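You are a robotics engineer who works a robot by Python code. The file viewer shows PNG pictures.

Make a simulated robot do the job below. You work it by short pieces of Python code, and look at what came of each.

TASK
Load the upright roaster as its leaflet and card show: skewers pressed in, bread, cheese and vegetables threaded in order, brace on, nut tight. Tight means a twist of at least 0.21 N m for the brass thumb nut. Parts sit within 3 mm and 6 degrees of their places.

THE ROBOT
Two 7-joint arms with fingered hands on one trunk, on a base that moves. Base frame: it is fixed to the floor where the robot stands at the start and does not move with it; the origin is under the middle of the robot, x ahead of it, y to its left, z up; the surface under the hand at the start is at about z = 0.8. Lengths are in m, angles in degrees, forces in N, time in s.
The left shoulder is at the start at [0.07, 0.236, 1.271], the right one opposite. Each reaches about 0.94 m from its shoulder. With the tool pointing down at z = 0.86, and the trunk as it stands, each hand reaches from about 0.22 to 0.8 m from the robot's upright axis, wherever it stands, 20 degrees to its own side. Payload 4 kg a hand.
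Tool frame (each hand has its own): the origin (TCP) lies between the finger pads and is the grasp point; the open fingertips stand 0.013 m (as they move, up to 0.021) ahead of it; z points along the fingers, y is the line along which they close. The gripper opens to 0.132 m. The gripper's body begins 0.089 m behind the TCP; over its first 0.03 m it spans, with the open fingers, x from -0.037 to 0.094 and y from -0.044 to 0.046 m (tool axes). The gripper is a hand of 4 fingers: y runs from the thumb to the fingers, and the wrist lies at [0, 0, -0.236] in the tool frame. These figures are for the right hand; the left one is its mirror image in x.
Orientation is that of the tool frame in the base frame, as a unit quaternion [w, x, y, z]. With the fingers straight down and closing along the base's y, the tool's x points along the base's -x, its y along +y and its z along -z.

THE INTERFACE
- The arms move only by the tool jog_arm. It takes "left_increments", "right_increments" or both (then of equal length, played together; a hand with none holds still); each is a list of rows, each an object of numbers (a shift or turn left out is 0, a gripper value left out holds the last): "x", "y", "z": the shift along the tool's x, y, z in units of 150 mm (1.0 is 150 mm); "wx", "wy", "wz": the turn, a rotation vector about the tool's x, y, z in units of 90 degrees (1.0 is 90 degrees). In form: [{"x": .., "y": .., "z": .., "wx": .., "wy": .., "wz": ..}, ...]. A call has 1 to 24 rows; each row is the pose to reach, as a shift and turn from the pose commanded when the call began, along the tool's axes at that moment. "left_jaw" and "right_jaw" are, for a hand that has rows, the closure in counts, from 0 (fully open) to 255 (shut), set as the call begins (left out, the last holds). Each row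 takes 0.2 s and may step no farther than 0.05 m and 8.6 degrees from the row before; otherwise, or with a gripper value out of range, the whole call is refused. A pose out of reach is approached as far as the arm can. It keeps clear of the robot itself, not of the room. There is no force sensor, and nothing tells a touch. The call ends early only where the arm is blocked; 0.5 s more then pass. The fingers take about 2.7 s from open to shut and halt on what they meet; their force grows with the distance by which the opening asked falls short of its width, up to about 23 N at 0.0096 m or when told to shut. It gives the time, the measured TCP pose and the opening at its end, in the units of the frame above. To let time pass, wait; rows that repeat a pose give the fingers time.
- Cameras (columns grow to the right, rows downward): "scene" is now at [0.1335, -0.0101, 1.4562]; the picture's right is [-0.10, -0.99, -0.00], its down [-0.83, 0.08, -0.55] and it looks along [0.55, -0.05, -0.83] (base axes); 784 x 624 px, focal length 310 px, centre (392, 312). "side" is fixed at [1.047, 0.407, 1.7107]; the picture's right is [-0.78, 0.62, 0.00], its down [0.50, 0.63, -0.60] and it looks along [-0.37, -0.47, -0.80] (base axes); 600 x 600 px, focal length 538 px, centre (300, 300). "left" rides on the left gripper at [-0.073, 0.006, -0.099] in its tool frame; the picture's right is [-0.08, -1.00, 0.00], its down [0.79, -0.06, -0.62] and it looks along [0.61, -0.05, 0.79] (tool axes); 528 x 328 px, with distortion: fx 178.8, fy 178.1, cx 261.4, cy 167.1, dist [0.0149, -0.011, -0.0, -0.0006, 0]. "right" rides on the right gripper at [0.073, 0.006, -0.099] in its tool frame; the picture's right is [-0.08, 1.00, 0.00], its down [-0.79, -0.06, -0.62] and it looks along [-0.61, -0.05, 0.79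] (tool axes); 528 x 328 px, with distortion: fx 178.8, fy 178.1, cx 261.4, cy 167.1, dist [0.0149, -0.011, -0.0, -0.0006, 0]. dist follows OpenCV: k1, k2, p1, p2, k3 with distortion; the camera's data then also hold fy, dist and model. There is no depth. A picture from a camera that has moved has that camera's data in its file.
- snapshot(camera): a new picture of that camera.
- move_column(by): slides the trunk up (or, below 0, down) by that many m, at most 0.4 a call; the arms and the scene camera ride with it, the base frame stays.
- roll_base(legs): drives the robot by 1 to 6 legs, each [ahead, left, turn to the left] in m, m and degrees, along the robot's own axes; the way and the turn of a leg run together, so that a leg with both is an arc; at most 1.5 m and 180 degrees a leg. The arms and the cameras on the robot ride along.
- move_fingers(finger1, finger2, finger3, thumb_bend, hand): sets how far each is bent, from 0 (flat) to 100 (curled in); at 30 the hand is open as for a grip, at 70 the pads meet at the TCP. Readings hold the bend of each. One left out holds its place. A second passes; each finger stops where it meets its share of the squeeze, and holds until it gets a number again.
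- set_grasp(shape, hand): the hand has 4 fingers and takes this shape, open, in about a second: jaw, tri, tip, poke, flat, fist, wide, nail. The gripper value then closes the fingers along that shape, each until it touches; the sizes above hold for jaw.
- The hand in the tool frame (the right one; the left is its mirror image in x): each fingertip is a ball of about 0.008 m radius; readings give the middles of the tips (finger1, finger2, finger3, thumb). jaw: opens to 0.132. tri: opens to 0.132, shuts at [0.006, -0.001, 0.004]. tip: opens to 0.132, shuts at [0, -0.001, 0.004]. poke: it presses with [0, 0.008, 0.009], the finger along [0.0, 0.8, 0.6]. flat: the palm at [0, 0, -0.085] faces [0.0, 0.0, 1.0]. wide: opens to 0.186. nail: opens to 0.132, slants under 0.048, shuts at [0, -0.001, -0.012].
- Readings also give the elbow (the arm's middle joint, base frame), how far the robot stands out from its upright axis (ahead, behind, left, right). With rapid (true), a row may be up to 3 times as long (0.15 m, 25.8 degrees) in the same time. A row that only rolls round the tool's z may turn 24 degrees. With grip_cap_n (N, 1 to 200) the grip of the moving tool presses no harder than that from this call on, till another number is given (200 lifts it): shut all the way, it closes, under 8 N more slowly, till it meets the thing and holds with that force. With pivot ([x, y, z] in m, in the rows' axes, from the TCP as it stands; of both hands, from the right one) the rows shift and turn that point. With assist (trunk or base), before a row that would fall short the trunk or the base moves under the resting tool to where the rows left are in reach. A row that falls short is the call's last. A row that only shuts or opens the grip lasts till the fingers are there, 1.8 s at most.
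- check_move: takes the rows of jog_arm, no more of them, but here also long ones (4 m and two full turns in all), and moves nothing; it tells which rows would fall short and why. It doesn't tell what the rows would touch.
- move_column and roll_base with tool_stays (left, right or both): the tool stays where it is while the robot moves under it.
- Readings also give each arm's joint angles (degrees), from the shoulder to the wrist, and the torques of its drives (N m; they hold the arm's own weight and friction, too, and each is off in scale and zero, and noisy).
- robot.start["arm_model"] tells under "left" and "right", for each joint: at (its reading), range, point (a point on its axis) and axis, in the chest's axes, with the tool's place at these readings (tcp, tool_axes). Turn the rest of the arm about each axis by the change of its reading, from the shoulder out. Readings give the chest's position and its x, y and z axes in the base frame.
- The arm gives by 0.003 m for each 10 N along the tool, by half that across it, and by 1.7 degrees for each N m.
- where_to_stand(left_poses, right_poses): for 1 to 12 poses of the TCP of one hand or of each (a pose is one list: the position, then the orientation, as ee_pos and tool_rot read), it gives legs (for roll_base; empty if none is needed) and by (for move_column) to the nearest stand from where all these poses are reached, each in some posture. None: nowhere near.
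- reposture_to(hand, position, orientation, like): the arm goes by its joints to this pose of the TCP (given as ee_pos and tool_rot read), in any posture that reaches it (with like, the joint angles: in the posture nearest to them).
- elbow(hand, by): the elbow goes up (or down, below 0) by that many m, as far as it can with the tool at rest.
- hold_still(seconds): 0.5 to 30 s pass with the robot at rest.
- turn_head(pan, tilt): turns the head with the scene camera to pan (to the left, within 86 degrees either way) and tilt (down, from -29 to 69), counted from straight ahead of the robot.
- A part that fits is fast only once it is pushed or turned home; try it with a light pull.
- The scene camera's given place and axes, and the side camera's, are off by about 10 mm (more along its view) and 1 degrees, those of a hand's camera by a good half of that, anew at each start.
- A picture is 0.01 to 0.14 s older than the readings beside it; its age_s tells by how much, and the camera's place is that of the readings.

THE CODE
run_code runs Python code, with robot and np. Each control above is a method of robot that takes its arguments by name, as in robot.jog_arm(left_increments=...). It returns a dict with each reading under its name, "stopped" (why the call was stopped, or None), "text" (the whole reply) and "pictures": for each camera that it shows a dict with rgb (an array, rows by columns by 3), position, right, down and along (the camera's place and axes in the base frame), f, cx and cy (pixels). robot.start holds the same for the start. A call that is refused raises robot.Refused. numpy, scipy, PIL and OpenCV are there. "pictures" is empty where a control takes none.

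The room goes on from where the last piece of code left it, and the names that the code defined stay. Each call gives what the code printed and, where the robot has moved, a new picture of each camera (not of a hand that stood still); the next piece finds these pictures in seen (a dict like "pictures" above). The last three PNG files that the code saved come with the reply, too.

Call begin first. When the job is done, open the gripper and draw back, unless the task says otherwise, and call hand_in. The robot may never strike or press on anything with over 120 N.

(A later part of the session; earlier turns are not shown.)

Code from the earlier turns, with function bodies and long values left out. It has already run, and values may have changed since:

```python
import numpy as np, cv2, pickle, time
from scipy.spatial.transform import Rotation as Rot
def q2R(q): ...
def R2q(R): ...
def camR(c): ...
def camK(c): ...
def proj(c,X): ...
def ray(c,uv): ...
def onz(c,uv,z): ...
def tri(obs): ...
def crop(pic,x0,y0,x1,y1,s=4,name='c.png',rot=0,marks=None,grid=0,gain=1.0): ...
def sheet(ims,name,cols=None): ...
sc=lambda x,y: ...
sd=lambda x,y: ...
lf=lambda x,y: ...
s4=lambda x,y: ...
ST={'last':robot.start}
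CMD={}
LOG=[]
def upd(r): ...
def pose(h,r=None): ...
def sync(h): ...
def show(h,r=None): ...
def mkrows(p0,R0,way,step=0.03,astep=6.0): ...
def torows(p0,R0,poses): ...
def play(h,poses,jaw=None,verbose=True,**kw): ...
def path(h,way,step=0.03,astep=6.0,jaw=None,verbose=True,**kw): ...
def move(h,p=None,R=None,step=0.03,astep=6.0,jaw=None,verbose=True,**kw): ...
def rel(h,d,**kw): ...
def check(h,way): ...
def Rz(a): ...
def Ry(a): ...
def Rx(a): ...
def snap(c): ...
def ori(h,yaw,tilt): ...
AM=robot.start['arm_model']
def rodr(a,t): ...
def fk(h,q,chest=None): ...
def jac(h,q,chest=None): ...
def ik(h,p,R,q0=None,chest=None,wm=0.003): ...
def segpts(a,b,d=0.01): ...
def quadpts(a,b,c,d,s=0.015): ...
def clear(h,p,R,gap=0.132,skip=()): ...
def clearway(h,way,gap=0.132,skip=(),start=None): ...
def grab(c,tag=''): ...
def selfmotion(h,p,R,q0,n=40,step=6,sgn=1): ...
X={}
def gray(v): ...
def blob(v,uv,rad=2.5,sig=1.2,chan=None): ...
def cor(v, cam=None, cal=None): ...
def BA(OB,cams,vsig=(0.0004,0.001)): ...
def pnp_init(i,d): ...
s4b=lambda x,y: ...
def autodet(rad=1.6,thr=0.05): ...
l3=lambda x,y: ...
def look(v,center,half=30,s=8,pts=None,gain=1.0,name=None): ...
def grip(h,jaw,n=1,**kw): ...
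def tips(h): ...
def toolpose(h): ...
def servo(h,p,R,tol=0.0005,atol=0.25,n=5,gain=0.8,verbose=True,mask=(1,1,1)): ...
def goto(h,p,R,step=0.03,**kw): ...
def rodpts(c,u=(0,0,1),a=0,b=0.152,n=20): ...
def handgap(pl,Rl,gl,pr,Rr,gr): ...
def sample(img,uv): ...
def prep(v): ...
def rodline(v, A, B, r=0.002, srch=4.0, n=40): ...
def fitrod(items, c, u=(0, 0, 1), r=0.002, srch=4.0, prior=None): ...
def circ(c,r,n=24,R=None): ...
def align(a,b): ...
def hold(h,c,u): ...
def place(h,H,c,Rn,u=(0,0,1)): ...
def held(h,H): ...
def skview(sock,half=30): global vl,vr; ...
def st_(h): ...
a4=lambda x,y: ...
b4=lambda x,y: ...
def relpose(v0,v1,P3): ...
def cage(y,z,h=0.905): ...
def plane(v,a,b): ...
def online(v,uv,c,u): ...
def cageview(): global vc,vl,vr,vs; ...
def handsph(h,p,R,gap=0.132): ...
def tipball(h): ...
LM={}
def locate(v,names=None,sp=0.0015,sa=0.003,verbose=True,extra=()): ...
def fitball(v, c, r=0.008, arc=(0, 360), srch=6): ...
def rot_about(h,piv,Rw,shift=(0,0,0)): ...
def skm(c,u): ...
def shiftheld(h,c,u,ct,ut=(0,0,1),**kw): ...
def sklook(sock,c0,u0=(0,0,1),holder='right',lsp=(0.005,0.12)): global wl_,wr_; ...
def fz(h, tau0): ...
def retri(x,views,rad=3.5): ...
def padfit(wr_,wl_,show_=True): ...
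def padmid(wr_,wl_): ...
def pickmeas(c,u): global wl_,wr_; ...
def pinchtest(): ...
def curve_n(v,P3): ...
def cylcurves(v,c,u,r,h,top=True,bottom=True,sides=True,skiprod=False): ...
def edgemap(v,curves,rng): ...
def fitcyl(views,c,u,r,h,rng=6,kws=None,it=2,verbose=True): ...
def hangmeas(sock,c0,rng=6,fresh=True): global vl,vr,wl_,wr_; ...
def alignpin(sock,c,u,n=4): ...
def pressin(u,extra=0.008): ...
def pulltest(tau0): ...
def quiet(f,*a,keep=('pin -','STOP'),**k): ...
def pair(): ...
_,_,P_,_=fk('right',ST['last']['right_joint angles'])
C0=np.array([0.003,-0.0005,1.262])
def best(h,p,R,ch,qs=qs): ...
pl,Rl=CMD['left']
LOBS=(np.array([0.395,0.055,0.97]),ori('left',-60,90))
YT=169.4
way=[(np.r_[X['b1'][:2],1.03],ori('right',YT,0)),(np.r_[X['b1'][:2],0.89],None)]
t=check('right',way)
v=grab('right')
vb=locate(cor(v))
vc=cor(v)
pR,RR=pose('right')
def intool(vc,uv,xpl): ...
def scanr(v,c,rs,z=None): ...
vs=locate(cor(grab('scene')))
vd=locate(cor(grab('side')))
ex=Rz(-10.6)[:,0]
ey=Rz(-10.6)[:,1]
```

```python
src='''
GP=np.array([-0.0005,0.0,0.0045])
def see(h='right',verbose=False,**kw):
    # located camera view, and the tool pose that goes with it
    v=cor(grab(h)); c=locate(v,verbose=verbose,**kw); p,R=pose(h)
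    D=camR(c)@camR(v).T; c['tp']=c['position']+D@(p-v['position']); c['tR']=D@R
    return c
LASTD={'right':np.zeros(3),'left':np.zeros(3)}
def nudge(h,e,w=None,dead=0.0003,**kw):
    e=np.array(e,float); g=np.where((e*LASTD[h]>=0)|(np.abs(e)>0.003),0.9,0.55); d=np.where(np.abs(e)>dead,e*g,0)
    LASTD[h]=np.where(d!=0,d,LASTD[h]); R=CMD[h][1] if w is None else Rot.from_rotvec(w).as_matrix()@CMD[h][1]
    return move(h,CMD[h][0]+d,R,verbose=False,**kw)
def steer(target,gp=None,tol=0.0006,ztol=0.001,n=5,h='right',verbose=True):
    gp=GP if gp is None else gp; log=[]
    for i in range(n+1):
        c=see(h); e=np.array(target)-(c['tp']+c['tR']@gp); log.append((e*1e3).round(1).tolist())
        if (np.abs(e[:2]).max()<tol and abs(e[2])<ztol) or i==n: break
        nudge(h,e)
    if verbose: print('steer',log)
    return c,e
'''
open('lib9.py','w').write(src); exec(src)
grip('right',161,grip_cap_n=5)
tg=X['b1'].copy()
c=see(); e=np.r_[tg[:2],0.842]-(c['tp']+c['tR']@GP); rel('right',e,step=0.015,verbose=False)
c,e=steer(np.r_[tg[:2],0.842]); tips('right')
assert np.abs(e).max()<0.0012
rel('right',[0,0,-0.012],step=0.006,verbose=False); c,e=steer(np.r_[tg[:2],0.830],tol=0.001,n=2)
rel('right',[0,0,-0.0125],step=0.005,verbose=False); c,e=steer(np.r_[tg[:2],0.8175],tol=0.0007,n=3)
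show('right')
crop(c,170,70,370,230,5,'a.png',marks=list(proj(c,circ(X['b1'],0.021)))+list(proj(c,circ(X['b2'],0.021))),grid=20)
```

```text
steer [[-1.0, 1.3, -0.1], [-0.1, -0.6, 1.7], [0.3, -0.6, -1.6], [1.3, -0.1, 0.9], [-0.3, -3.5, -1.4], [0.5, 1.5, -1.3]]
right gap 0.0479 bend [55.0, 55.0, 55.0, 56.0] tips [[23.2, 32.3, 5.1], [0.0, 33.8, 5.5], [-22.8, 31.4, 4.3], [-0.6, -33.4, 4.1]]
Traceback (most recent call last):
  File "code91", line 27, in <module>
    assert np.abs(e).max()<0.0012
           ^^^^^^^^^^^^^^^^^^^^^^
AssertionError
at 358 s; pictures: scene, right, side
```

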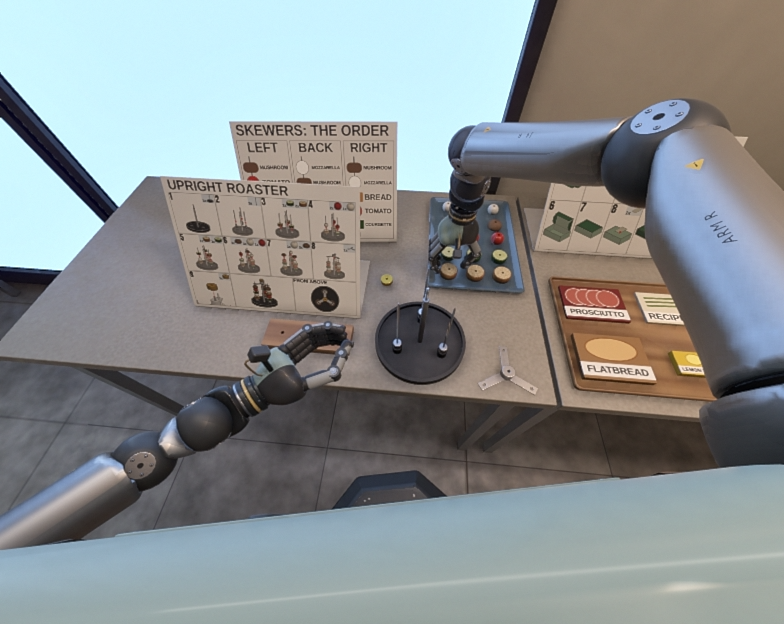

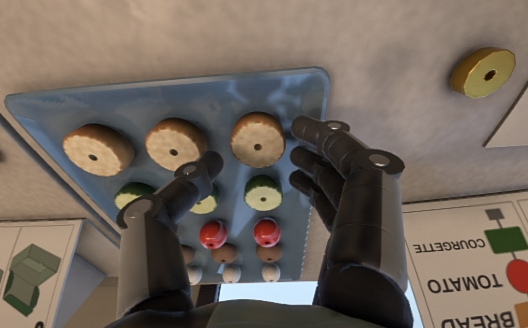

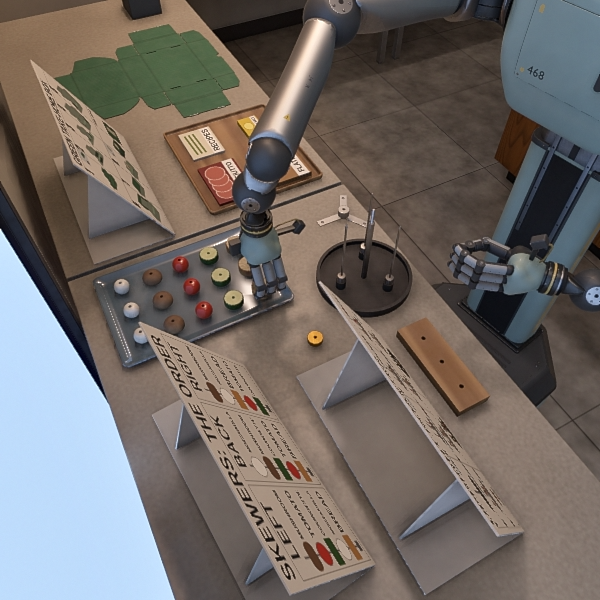

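```python
def rep(tag):
    c=see(); g=c['tp']+c['tR']@GP; p,R=pose('right'); p0,R0=CMD['right']
    print(tag.ljust(10),'t',ST['last']['time_s'],'cam-cmd',((c['tp']-p0)*1e3).round(1),'read-cmd',((p-p0)*1e3).round(1),'rot',np.degrees(Rot.from_matrix(c['tR']@R0.T).as_rotvec()).round(2),'cam',((g-tg)*1e3).round(1),ST['last']['right_joint angles'],c.get('age_s'))
rep('now'); upd(robot.hold_still(seconds=1)); rep('wait')
rel('right',[0,0,0.01],verbose=False); rep('up'); upd(robot.hold_still(seconds=1)); rep('wait')
for i in range(3): rel('right',[0,0,0],verbose=False); rep('zero')
for d in ([0,.0005,0],[0,.0005,0],[0,.0005,0],[0,-.0005,0],[0,-.0005,0],[0,-.0005,0],[.0005,0,0],[.0005,0,0],[-.0005,0,0],[-.0005,0,0],[0,0,-.001],[0,0,-.001],[0,0,-.001]):
    rel('right',d,verbose=False); rep(str((np.array(d)*1e3).tolist()))
```

```text
now        t 358.0 cam-cmd [-2.8  0.4  2.9] read-cmd [-1.4  1.3  1.6] rot [-0.04  0.01 -0.1 ] cam [-0.5 -1.5 17.1] [94.4, 16.3, -126.3, 57.3, -61.3, 21.6, 55.9] 0.106
wait       t 359.0 cam-cmd [-2.6 -0.4  3. ] read-cmd [-1.3  1.7  1.7] rot [ 0.01 -0.01 -0.05] cam [-0.3 -2.4 17.2] [94.4, 16.2, -126.3, 57.3, -61.3, 21.6, 55.9] 0.107
up         t 359.6 cam-cmd [ 1.4 -1.6  2. ] read-cmd [0.9 0.6 1.5] rot [ 0.05 -0.18  0.01] cam [ 3.7 -3.5 26.2] [95.3, 16.5, -126.1, 57.7, -62.0, 21.9, 55.7] 0.108
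wait       t 360.6 cam-cmd [ 1.1 -1.2  2.1] read-cmd [0.9 0.5 1.1] rot [-0.   -0.06 -0.06] cam [ 3.4 -3.2 26.2] [95.3, 16.4, -126.1, 57.6, -62.1, 22.0, 55.7] 0.11
zero       t 360.9 cam-cmd [ 1.1 -1.2  2.1] read-cmd [0.9 0.5 1.1] rot [-0.02 -0.05 -0.06] cam [ 3.4 -3.2 26.3] [95.3, 16.4, -126.1, 57.6, -62.1, 22.0, 55.7] 0.111
zero       t 361.2 cam-cmd [ 1.1 -1.2  2.1] read-cmd [0.9 0.5 1.1] rot [-0.02 -0.05 -0.06] cam [ 3.4 -3.2 26.3] [95.3, 16.4, -126.1, 57.6, -62.1, 22.0, 55.7] 0.111
zero       t 361.5 cam-cmd [ 1.  -1.3  2.1] read-cmd [0.9 0.5 1.1] rot [-0.01 -0.06 -0.06] cam [ 3.3 -3.2 26.2] [95.3, 16.4, -126.1, 57.6, -62.1, 22.0, 55.7] 0.112
[0.0, 0.5, 0.0] t 361.9 cam-cmd [ 0.  -1.   2.5] read-cmd [0.3 0.3 2.5] rot [-0.06  0.06 -0.06] cam [ 2.3 -2.4 26.7] [95.3, 16.6, -126.0, 58.0, -62.1, 21.8, 55.8] 0.096
[0.0, 0.5, 0.0] t 362.1 cam-cmd [-0.6 -1.7  2.6] read-cmd [ 0.2 -0.3  2.6] rot [-0.05 -0.17 -0.03] cam [ 1.8 -2.7 26.8] [95.3, 16.6, -126.0, 58.0, -62.1, 21.8, 55.8] 0.113
[0.0, 0.5, 0.0] t 362.5 cam-cmd [-2.2 -3.   2.1] read-cmd [-1.  -1.2  2. ] rot [-0.05  0.05  0.05] cam [ 0.1 -3.5 26.3] [95.4, 16.7, -125.9, 58.3, -62.1, 21.6, 56.0] 0.113
[0.0, -0.5, 0.0] t 362.8 cam-cmd [-2.5 -2.1  2.4] read-cmd [-1.  -0.7  2.1] rot [-0.07  0.06 -0.11] cam [-0.2 -3.  26.6] [95.4, 16.7, -125.9, 58.2, -62.1, 21.6, 56.0] 0.114
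[0.0, -0.5, 0.0] t 363.1 cam-cmd [-2.4 -1.8  2.2] read-cmd [-0.9 -0.3  2.1] rot [-0.04  0.01 -0.07] cam [-0.1 -3.3 26.4] [95.4, 16.7, -125.9, 58.2, -62.1, 21.6, 56.0] 0.114
[0.0, -0.5, 0.0] t 363.4 cam-cmd [-2.1 -1.2  2.2] read-cmd [-0.9  0.2  2.1] rot [-0.13  0.04 -0.18] cam [ 0.2 -3.2 26.3] [95.4, 16.7, -125.9, 58.2, -62.1, 21.6, 56.0] 0.115
[0.5, 0.0, 0.0] t 363.7 cam-cmd [-2.9 -1.3  2.3] read-cmd [-1.3  0.1  2.2] rot [-0.05  0.05 -0.08] cam [-0.  -3.3 26.5] [95.4, 16.7, -125.9, 58.2, -62.1, 21.7, 56.0] 0.115
[0.5, 0.0, 0.0] t 364.1 cam-cmd [-2.6 -1.1  3. ] read-cmd [-0.7  0.2  2.1] rot [-0.08  0.08  0.02] cam [ 0.7 -3.1 27.2] [95.3, 16.5, -126.0, 57.7, -62.1, 22.0, 55.7] 0.116
[-0.5, 0.0, 0.0] t 364.6 cam-cmd [-1.3 -1.4  1.9] read-cmd [-1.1  0.   1.4] rot [-0.05 -0.02 -0.09] cam [ 1.5 -3.4 26. ] [95.4, 16.6, -125.9, 58.0, -62.2, 21.7, 55.8] 0.1
[-0.5, 0.0, 0.0] t 365.1 cam-cmd [-2.9 -0.7  2.3] read-cmd [-1.9  0.8  1.8] rot [-0.1   0.04  0.  ] cam [-0.6 -2.7 26.5] [95.4, 16.7, -125.8, 58.4, -62.2, 21.6, 56.0] 0.118
[0.0, 0.0, -1.0] t 365.6 cam-cmd [-1.4 -2.6  2.5] read-cmd [0.2 0.6 1.8] rot [-0.14  0.04 -0.08] cam [ 1.  -4.5 25.6] [95.3, 16.5, -125.9, 57.7, -62.2, 21.8, 55.7] 0.118
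[0.0, 0.0, -1.0] t 366.1 cam-cmd [-2.7 -2.6  3.6] read-cmd [-1.6 -0.9  1.3] rot [-0.15 -0.02 -0.07] cam [-0.3 -4.6 25.8] [95.1, 16.6, -125.9, 58.0, -62.0, 21.6, 55.8] 0.119
[0.0, 0.0, -1.0] t 366.6 cam-cmd [-0.2 -2.1  4.3] read-cmd [0.7 1.2 1.6] rot [-0.08 -0.13 -0.02] cam [ 2.1 -4.1 25.4] [94.9, 16.5, -125.9, 57.7, -62.0, 21.6, 55.8] 0.12
at 367 s; pictures: scene, right, side
```

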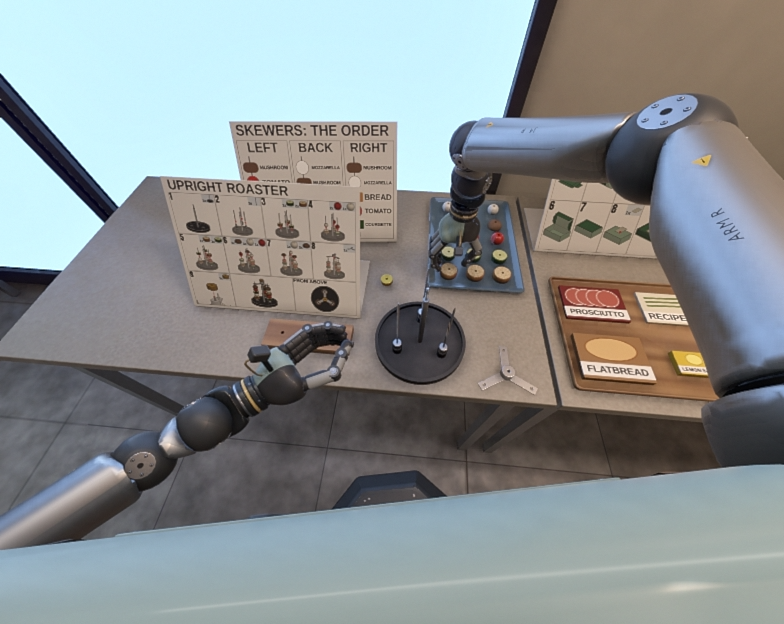

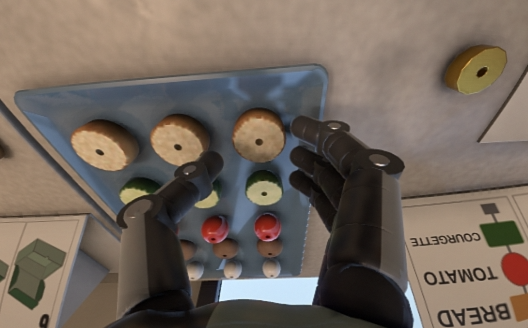

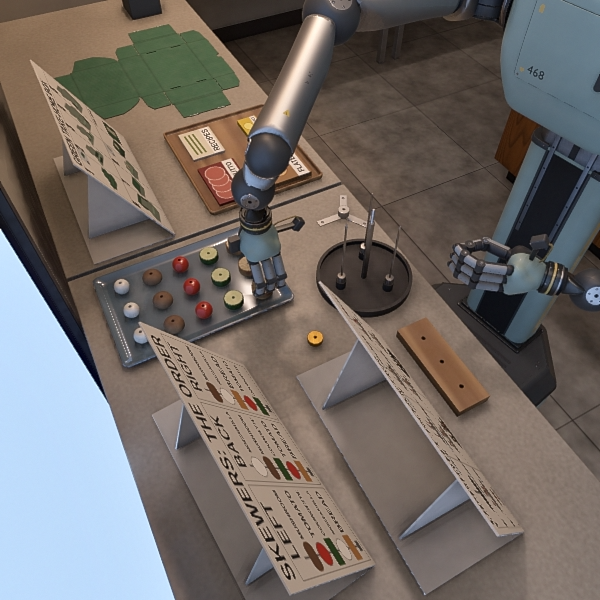

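```python
def col(dz):
    z0=ST['last']['chest position'][2]; r=upd(robot.move_column(by=float(dz))); LOG.append(r['text'])
    for h in ('left','right'): CMD[h]=(CMD[h][0]+[0,0,dz],CMD[h][1])
    if r.get('stopped'): print('STOP',r['stopped'])
    return r
rep('start')
for dz in (0.01,-0.002,-0.002,-0.005,-0.005,0.004):
    col(dz); rep('col%+.0f'%(dz*1e3)); print('   chest',ST['last']['chest position'])
rel('right',[0,0,0],verbose=False); rep('zero'); print(ST['last']['chest position'])
```

```text
start      t 366.6 cam-cmd [-0.2 -2.1  4.3] read-cmd [0.7 1.2 1.6] rot [-0.08 -0.13 -0.02] cam [ 2.1 -4.1 25.4] [94.9, 16.5, -125.9, 57.7, -62.0, 21.6, 55.8] 0.12
col+10     t 367.5 cam-cmd [-1.9 -1.1  1.1] read-cmd [-1.2  0.5  1. ] rot [-0.1   0.01 -0.03] cam [ 0.4 -3.  32.3] [95.2, 16.5, -126.1, 58.0, -61.9, 21.8, 56.0] 0.101
   chest [0.005, 0.0009, 1.2721]
col-2      t 368.2 cam-cmd [-3.  -0.3  3.3] read-cmd [-1.3  1.2  1.7] rot [-0.05  0.05 -0.01] cam [-0.7 -2.2 32.5] [95.0, 16.4, -126.1, 57.7, -61.7, 21.7, 55.9] 0.123
   chest [0.0049, 0.0008, 1.2721]
col-2      t 369.0 cam-cmd [ 0.6 -1.4  2.6] read-cmd [ 0.5 -0.4  1.6] rot [ 0.03 -0.12 -0.1 ] cam [ 2.9 -3.4 29.8] [95.2, 16.5, -126.3, 57.9, -61.8, 21.9, 56.0] 0.111
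   chest [0.0045, 0.0007, 1.268]
col-5      t 369.8 cam-cmd [-1.2 -0.3  0.6] read-cmd [-0.6  1.2  1.5] rot [-0.09  0.07  0.03] cam [ 1.1 -2.3 22.8] [95.1, 16.4, -126.1, 57.7, -61.9, 21.8, 55.9] 0.119
   chest [0.0045, 0.0008, 1.2641]
col-5      t 370.5 cam-cmd [-1.7  0.5  0.7] read-cmd [-0.2  1.9  1.3] rot [-0.03 -0.09 -0.1 ] cam [ 0.6 -1.4 17.9] [95.1, 16.5, -126.0, 58.0, -61.8, 21.5, 56.1] 0.11
   chest [0.0037, 0.002, 1.2594]
col+4      t 371.2 cam-cmd [-1.  -2.2  1.1] read-cmd [-0.3  0.2  0.6] rot [-0.1   0.   -0.14] cam [ 1.3 -4.1 22.3] [95.1, 16.5, -126.1, 57.9, -61.8, 21.7, 56.0] 0.124
   chest [0.0038, 0.0002, 1.2616]
zero       t 371.5 cam-cmd [-1.4 -2.   0.5] read-cmd [-0.2  0.2  0.6] rot [-0.08  0.08 -0.11] cam [ 0.9 -4.  21.7] [95.1, 16.5, -126.1, 58.0, -61.8, 21.7, 56.0] 0.095
[0.0041, 0.0002, 1.2615]
at 372 s; pictures: scene, side
```

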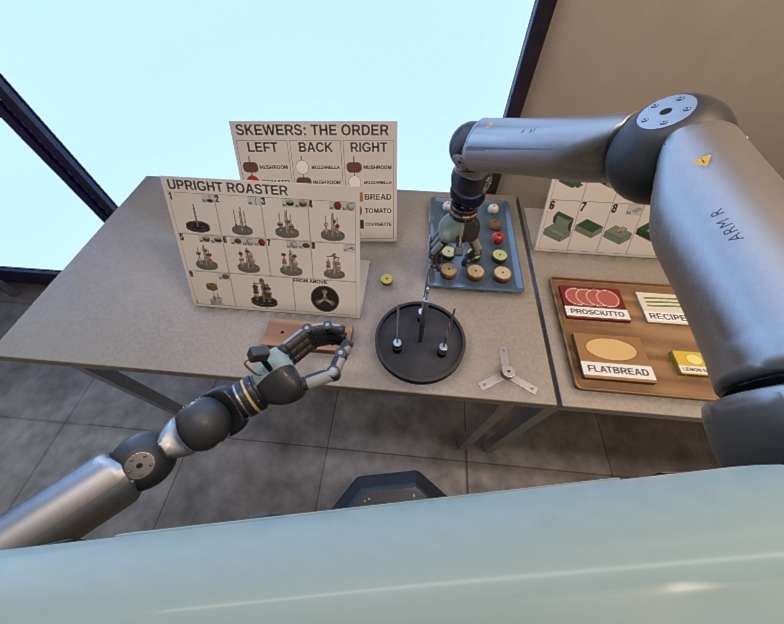

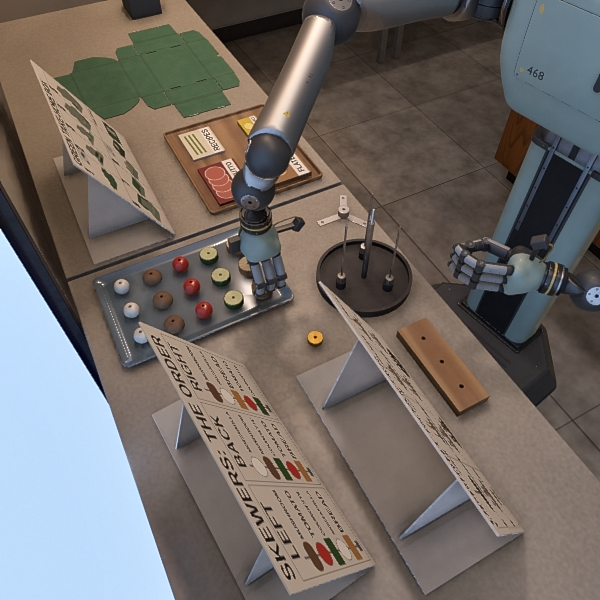

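```python
src='''
def steer(target,gp=None,tol=0.0007,ztol=0.001,n=8,h='right',verbose=True,gain=0.5):
    gp=GP if gp is None else gp; log=[]
    for i in range(n+1):
        c=see(h); e=np.array(target)-(c['tp']+c['tR']@gp); log.append((e*1e3).round(1).tolist())
        if (np.abs(e[:2]).max()<tol and abs(e[2])<ztol) or i==n: break
        rel(h,np.where(np.abs(e)>0.002,e-np.sign(e)*0.002*(1-gain),e*gain),step=0.008,verbose=False)
    if verbose: print('steer',log)
    return c,e
'''
open('lib9.py','a').write(src); exec(src)
c,e=steer(np.r_[tg[:2],0.840],ztol=0.003)
assert np.abs(e[:2]).max()<0.0015
rel('right',[0,0,-0.011+e[2]],step=0.006,verbose=False); c,e=steer(np.r_[tg[:2],0.829],tol=0.0012,ztol=0.003,n=4)
rel('right',[0,0,-0.010+e[2]],step=0.005,verbose=False); c,e=steer(np.r_[tg[:2],0.818],tol=0.0007,n=8)
show('right')
crop(c,170,70,370,230,5,'a.png',marks=list(proj(c,circ(X['b1'],0.021)))+list(proj(c,circ(X['b2'],0.021))),grid=20)
```

```text
steer [[-0.9, 4.0, -7.9], [0.5, -0.1, -4.4], [-0.3, 0.4, -0.2]]
steer [[0.1, -0.6, 1.7]]
steer [[-1.6, 0.0, -1.9], [2.6, 0.7, -1.3], [-0.1, 1.1, -1.9], [-0.1, -3.0, 1.6], [-0.9, 0.7, -1.2], [-1.0, 0.8, -1.2], [0.9, 1.0, 1.5], [0.5, 0.4, 0.3]]
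right t 377.4 p [ 0.6645 -0.2057  0.8213] err mm [-1.3  0.5  1.4] deg [-0.01 -0.11 -0.07] gap 0.0479 q [91.5, 15.0, -126.3, 54.6, -59.9, 20.9, 55.4] stop None
at 377 s; pictures: scene, right, side, a.png
```

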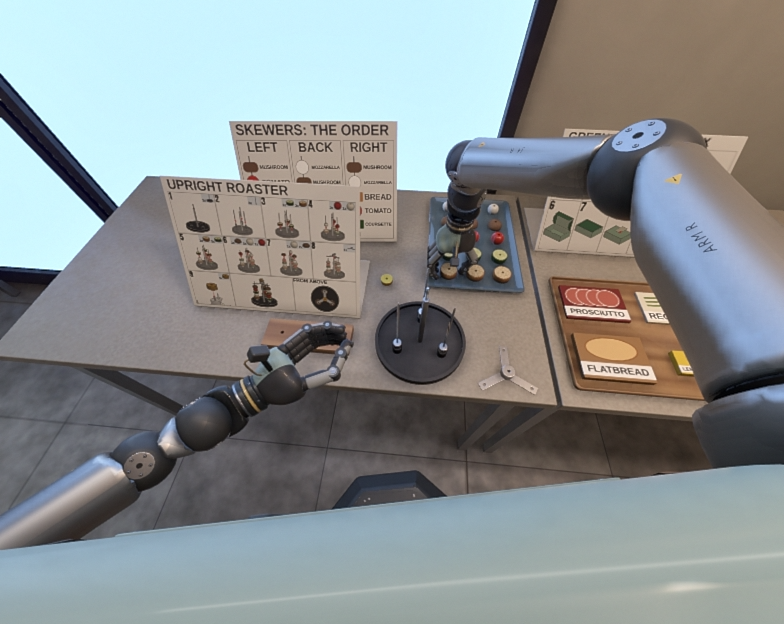

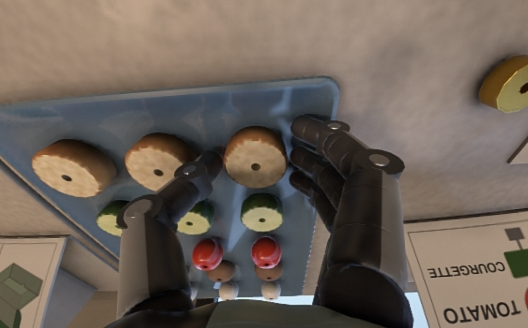

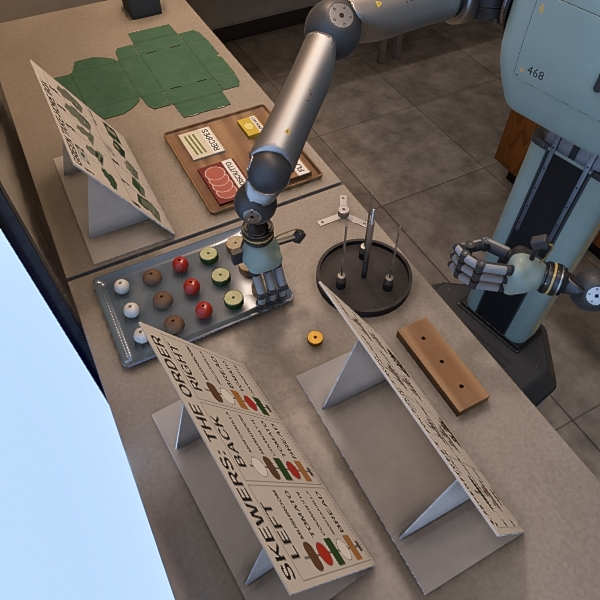

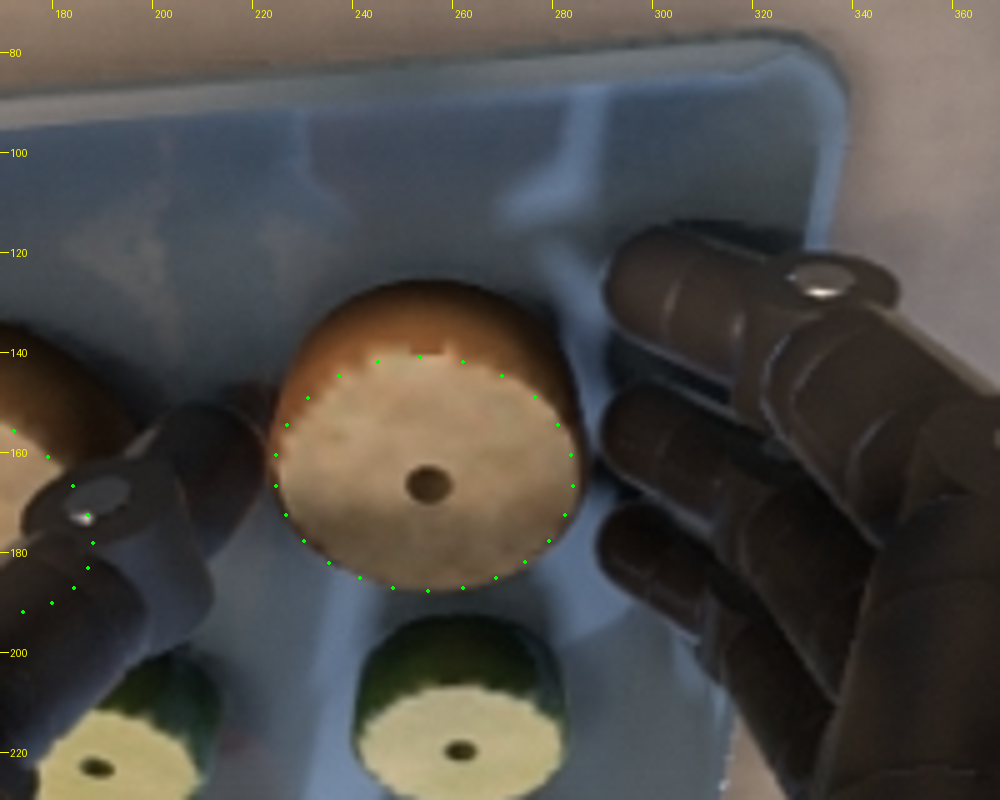

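```python
LM.pop('b1'); c0=c
grip('right',255,grip_cap_n=5); tips('right')
for i in range(2): grip('right',255,grip_cap_n=5); tips('right')
c1=see(verbose=True)
rel('right',[0,0,0.016],step=0.004,verbose=False); rel('right',[0,0,0.03],step=0.01); tips('right')
c2=see(verbose=True)
sheet([crop(x,200,105,330,215,5,None,grid=10) for x in (c1,c2)],'a.png')
```

```text
right gap 0.0357 bend [63.0, 57.0, 62.0, 57.0] tips [[23.0, 18.8, 5.8], [0.1, 29.5, 6.0], [-22.7, 20.1, 5.3], [-0.1, -32.4, 4.0]]
right gap 0.0338 bend [65.0, 58.0, 64.0, 57.0] tips [[23.2, 16.4, 5.6], [0.1, 27.8, 5.6], [-23.4, 18.6, 4.7], [-0.1, -30.4, 2.7]]
right gap 0.0337 bend [65.0, 58.0, 64.0, 57.0] tips [[23.2, 16.4, 5.6], [0.1, 27.8, 5.6], [-23.4, 18.6, 4.7], [-0.1, -30.4, 2.7]]
locate right {'b2': 0.6, 'b3': 0.3, 'c1': 0.2, 'c2': 0.2, 'nut': 0.2} shift [-1.6 -1.6  1.3] [-0.04 -0.06  0.08]
right t 381.9 p [ 0.6641 -0.2049  0.8679] err mm [-1.7  1.3  2. ] deg [-0.01 -0.11 -0.07] gap 0.0337 q [96.3, 17.2, -124.3, 59.3, -64.0, 21.0, 55.8] stop None
right gap 0.0337 bend [65.0, 58.0, 64.0, 57.0] tips [[23.2, 16.4, 5.6], [0.1, 27.8, 5.6], [-23.4, 18.6, 4.7], [-0.1, -30.4, 2.7]]
locate right {'b2': 0.2, 'b3': 0.4, 'c3': 0.7, 't1': 0.3, 't2': 0.1, 'm1': 0.3, 'm2': 0.1, 'nut': 0.0} shift [-0.8 -1.4  0.4] [0.04 0.04 0.01]
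at 382 s; pictures: scene, right, side, a.png
```

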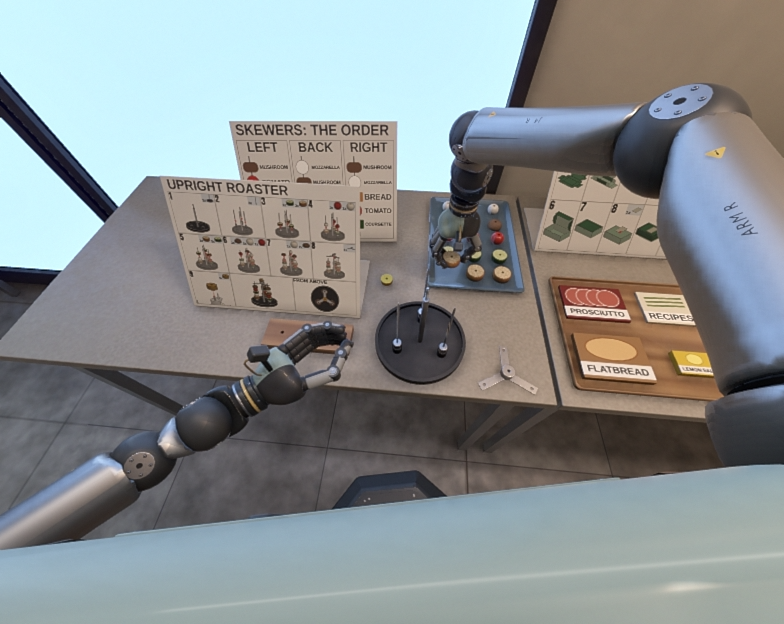

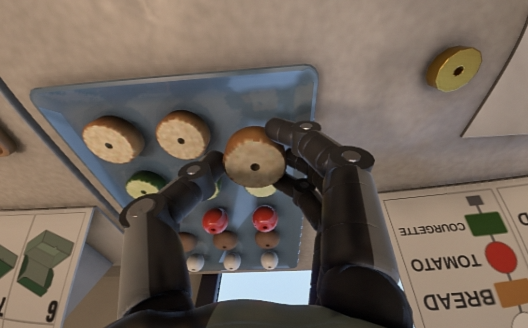

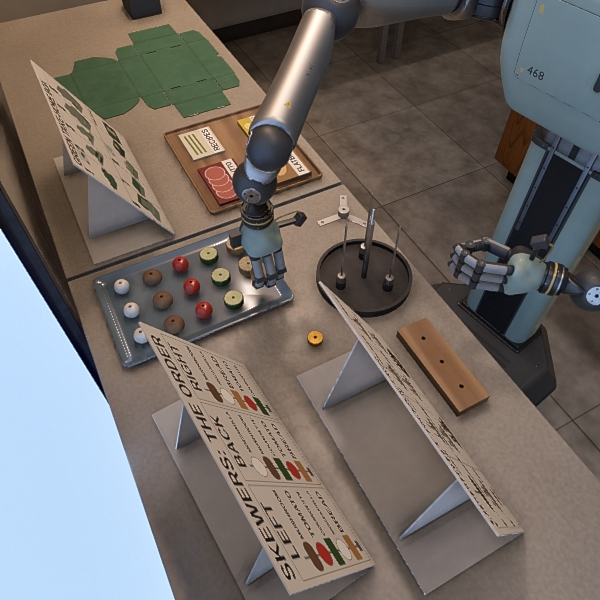

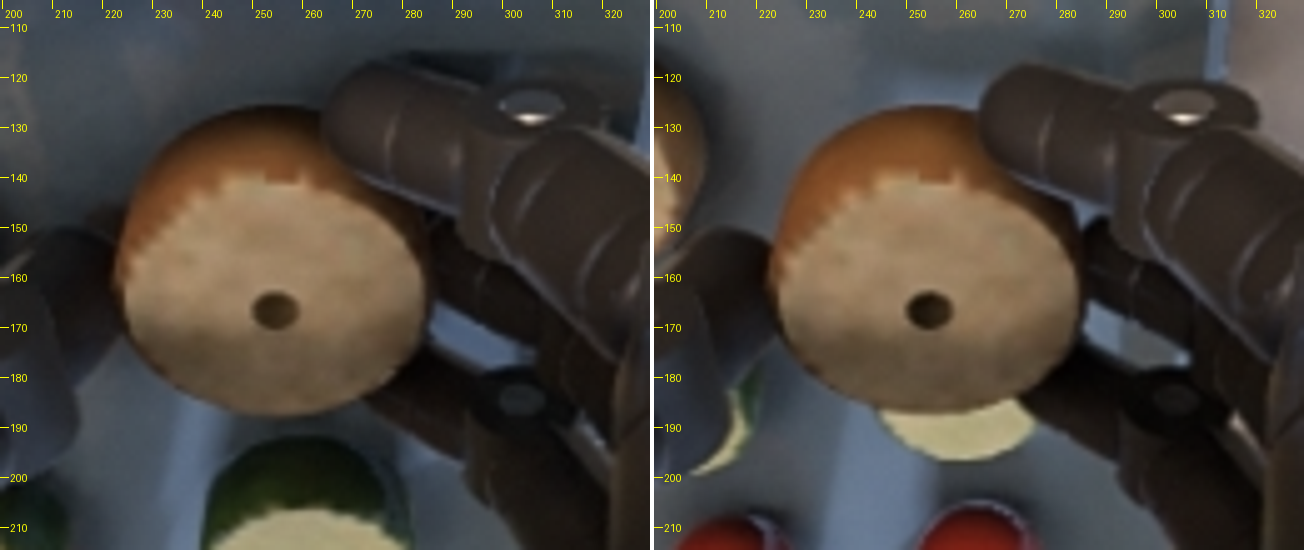

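```python
def holepix(c,uv0,sig=2.6,rad=5): return blob(c,uv0,rad,sig)
u1,_=holepix(c1,(254.5,166.5)); u2,_=holepix(c2,(254.5,166.5)); print(u1,u2)
Htop=c1['tR'].T@(onz(c1,u1,0.826)-c1['tp']); Hu=c1['tR'].T@np.array([0,0,1.]); print('top in tool',Htop,Hu)
TV=[cor(grab('left'))]
LOBS=(np.array([0.445,0.075,0.975]),ori('left',-88,90))
print(clearway('left',[LOBS],0.01)); t=check('left',[LOBS]); print(t[:100]); assert 'every row' in t
path('left',[LOBS],step=0.025)
S={k:X['sock'+k][:2] for k in 'LRB'}
way=[(np.array([0.62,-0.20,1.045]),ori('right',169.4,0)),(np.array([0.50,-0.20,1.045]),ori('right',200,0))]
print(clearway('right',way,0.045)); path('right',way,step=0.025); TV.append(see(verbose=True))
move('right',[0.47,-0.12,1.05],ori('right',170,0),step=0.025); TV.append(see(verbose=True))
move('right',np.r_[S['L']+[0.0,-0.03],1.045],ori('right',150,0),step=0.025); TV.append(see(verbose=True))
TV.append(locate(cor(grab('left')))); TV.append(locate(cor(grab('scene')))); TV.append(locate(cor(grab('side'))))
TP={k:np.r_[S[k],0.995] for k in 'LRB'}
ims=[]
for k in 'LRB':
    for v in TV: ims.append(look(v,TP[k],14,8,pts=[TP[k],TP[k]-[0,0,0.01]]))
sheet(ims,'a.png',cols=len(TV))
```

```text
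[254.1875 166.5625] [253.8125 166.5625]
top in tool [-0.0011  0.0003 -0.0034] [-0.0011 -0.0005 -1.    ]
{'skL': 0.099, 'table': 0.114, 'rim': 0.137, 'leaf': 0.137}
every row is in reach
left fingertips at the last pose, as now bent (base frame): [[0.455, 0.073, 0.
left t 383.4 p [0.4476 0.0768 0.9767] err mm [2.6 1.8 1.7] deg [-0.06  0.06 -0.11] gap 0.0036 q [18.6, 55.3, -40.0, 106.0, -34.9, 42.5, 126.9] stop None
{'skB': 0.055, 'skR': 0.055, 'post': 0.063, 'table': 0.066}
right t 386.7 p [ 0.4984 -0.1978  1.0435] err mm [-1.6  2.2 -1.5] deg [-0.15  0.21  0.15] gap 0.0334 q [124.8, 36.7, -119.7, 111.2, -73.2, 22.7, 50.5] stop None
locate right {'b2': 0.2, 'b3': 0.0, 'c1': 0.1, 'c3': 0.1, 't1': 0.2, 't3': 0.1, 'm1': 0.3, 'z1': 0.1} shift [ 0.7 -0.5  0. ] [-0.01 -0.04  0.08]
right t 388.2 p [ 0.4677 -0.1169  1.0519] err mm [-2.3  3.1  1.9] deg [-0.12 -0.1  -0.21] gap 0.0334 q [124.3, 27.9, -114.2, 115.0, -70.9, 23.9, 95.0] stop None
locate right {'c1': 0.1, 'c2': 0.2, 't1': 0.2, 'm1': 0.1, 'brace': 0.4, 'hB': 0.3, 'hR': 0.9} shift [ 1.2 -2.9 -1.6] [-0.11 -0.11  0.04]
right t 389.4 p [ 0.45   -0.0772  1.047 ] err mm [-0.5 -0.3  2. ] deg [-0.11  0.03 -0.13] gap 0.0334 q [121.7, 23.0, -110.2, 115.7, -70.9, 23.0, 121.5] stop None
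locate right {'b2': 0.2, 'b3': 0.2, 'c1': 0.1, 'c2': 0.1, 'c3': 0.2, 't1': 0.4, 'brace': 0.0, 'hL': 0.6, 'hB': 0.3, 'hR': 0.9} shift [1.7 0.  0.3] [ 0.04 -0.09  0.03]
locate left {'b2': 0.3, 'c1': 0.1, 'brace': 0.3, 'hL': 0.1} shift [-0.5  0.1 -0. ] [ 0.01 -0.02 -0.07]
locate scene {'b2': 0.3, 'b3': 0.2, 'c2': 0.1, 'c3': 0.1, 'm2': 0.3, 'm3': 0.3, 'brace': 0.2, 'hL': 0.4, 'hB': 0.5, 'hR': 0.3} shift [ 0.8 -0.1 -0.7] [ 0.01  0.01 -0.02]
locate side {'b2': 0.2, 'b3': 0.1, 'c1': 0.1, 'c2': 0.0, 'c3': 0.1, 't1': 0.1, 't2': 0.1, 't3': 0.0, 'm1': 0.1, 'm2': 0.1, 'm3': 0.1, 'z1': 0.1, 'z2': 0.0, 'z3': 0.1, 'nut': 0.0, 'brace': 0.2, 'hL': 0.3, 'hB': 0.4, 'hR': 0.2} shift [0.1 0.1 0.1] [0.   0.02 0.02]
at 389 s; pictures: scene, right, left, side, a.png
```

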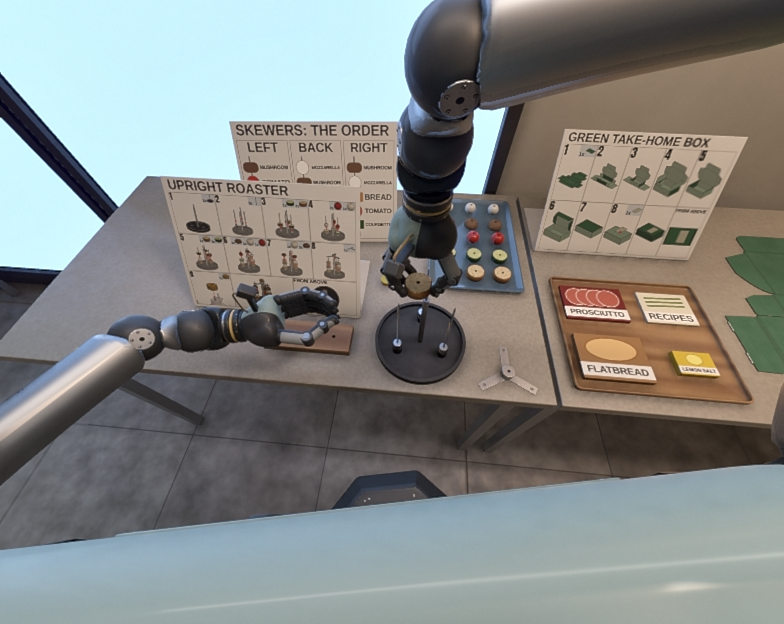

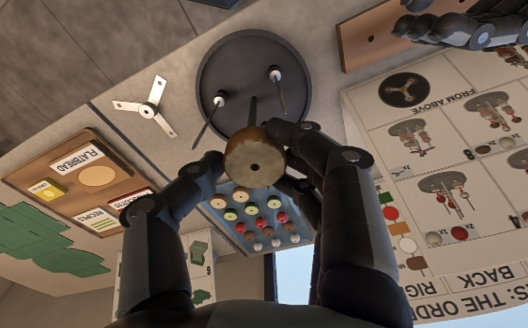

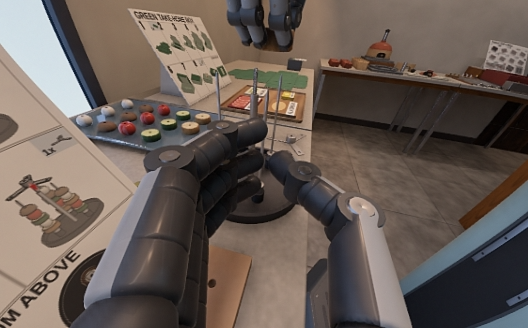

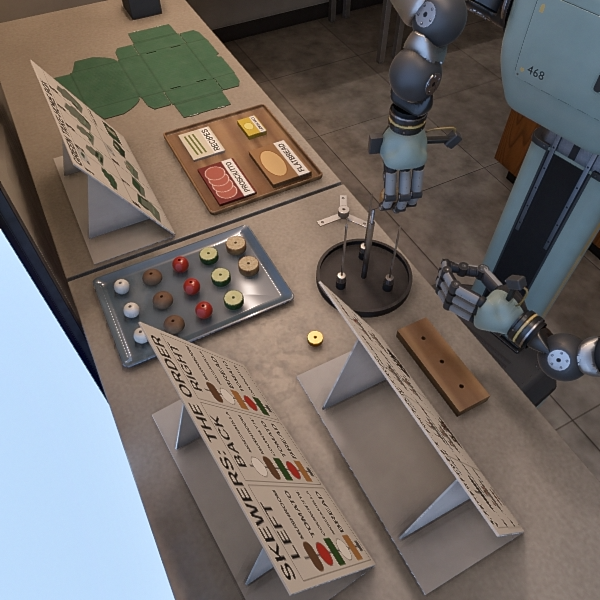

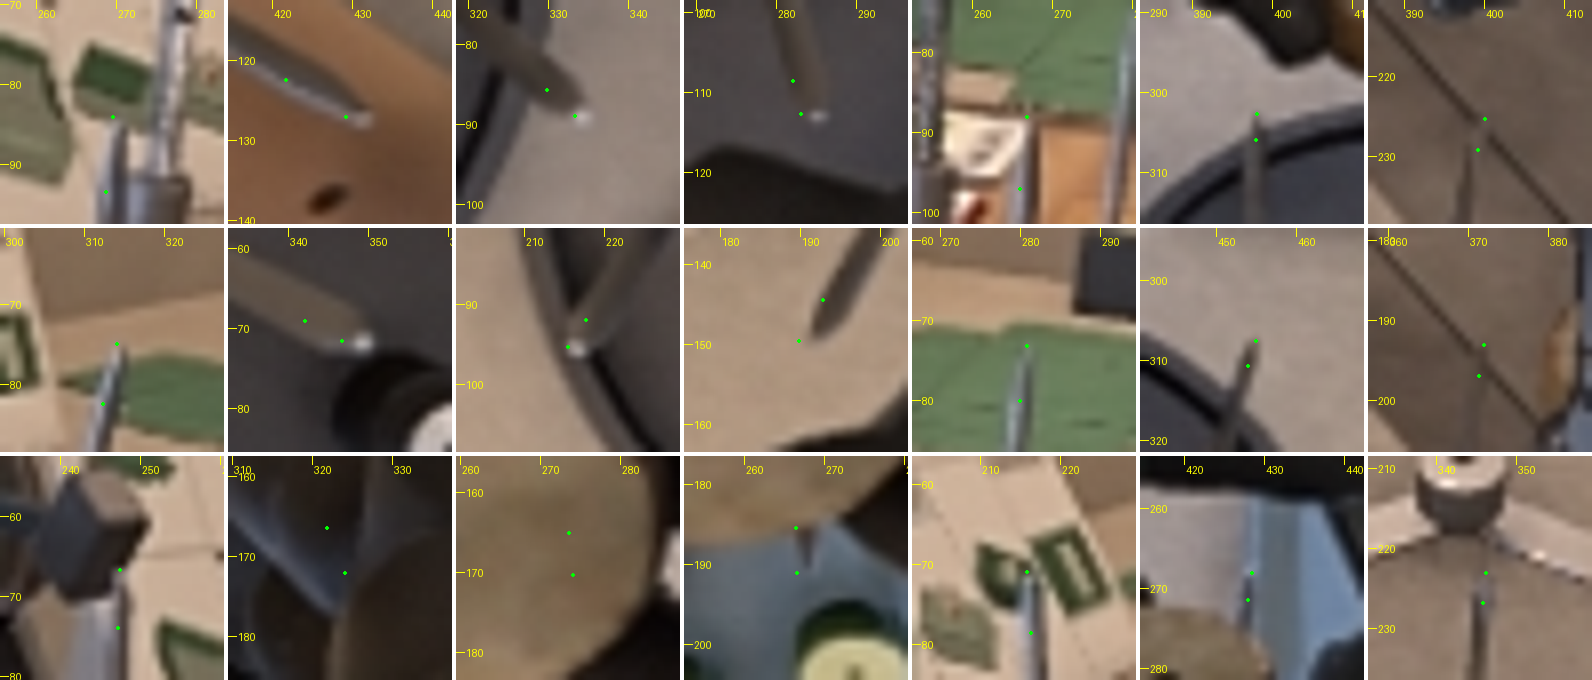

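```python
for k,o in {'L':[(1,(431.3,127.3)),(2,(334.3,89.3)),(3,(285.3,113.0)),(4,(266.5,88.3))],'R':[(1,(349.3,71.8)),(2,(216.5,95.5)),(3,(191.5,149.2)),(4,(279.6,73.2))],'B':[(3,(267.8,190.5)),(4,(216,70.7)),(6,(345.9,223))]}.items():
    x,res=tri([(TV[i],u) for i,u in o]); TP[k]=x; print(k,x,((x[:2]-S[k])*1e3).round(1),res)
Hc=Htop-Hu*0.0105; Hbot=Htop-Hu*0.021
c=see(); tgt=TP['L']+[0,0,0.012]
e=tgt-(c['tp']+c['tR']@Hbot); rel('right',[e[0],e[1],0],verbose=False); rel('right',[0,0,e[2]+0.002],step=0.008,verbose=False)
c,e=steer(tgt,gp=Hbot,ztol=0.002)
vl=locate(cor(grab('left')))
top=c['tp']+c['tR']@Htop; bot=c['tp']+c['tR']@Hbot
mk=np.vstack([circ(top,0.0215),circ(bot,0.0215),[TP['L'],bot],segpts(X['sockL'],TP['L'])])
sheet([look(c,bot,55,7,pts=mk),look(vl,bot,42,9,pts=mk,gain=1.5)],'a.png')
```

```text
L [ 0.4508 -0.0456  0.9953] [0.3 1.3] [[-1.0, 0.6], [0.7, -0.2], [-0.7, -0.6], [0.0, -0.2]]
R [ 0.4311 -0.1436  0.9951] [0.6 1.4] [[-1.3, 1.3], [0.8, 0.3], [-0.2, 0.3], [1.0, 0.1]]
B [ 0.5257 -0.1132  0.9952] [0.2 0.6] [[-0.7, 0.6], [-0.4, 0.2], [0.5, 0.2]]
steer [[-0.0, 1.2, -1.0], [0.7, -1.5, -2.7], [3.7, 0.0, 0.2], [-3.1, -0.3, 0.5], [0.2, -0.5, -0.3]]
locate left {'b2': 0.3, 'c1': 0.1, 'brace': 0.2} shift [-0.6  0.3 -0.1] [ 0.02 -0.04 -0.09]
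at 394 s; pictures: scene, right, left, side, a.png
```

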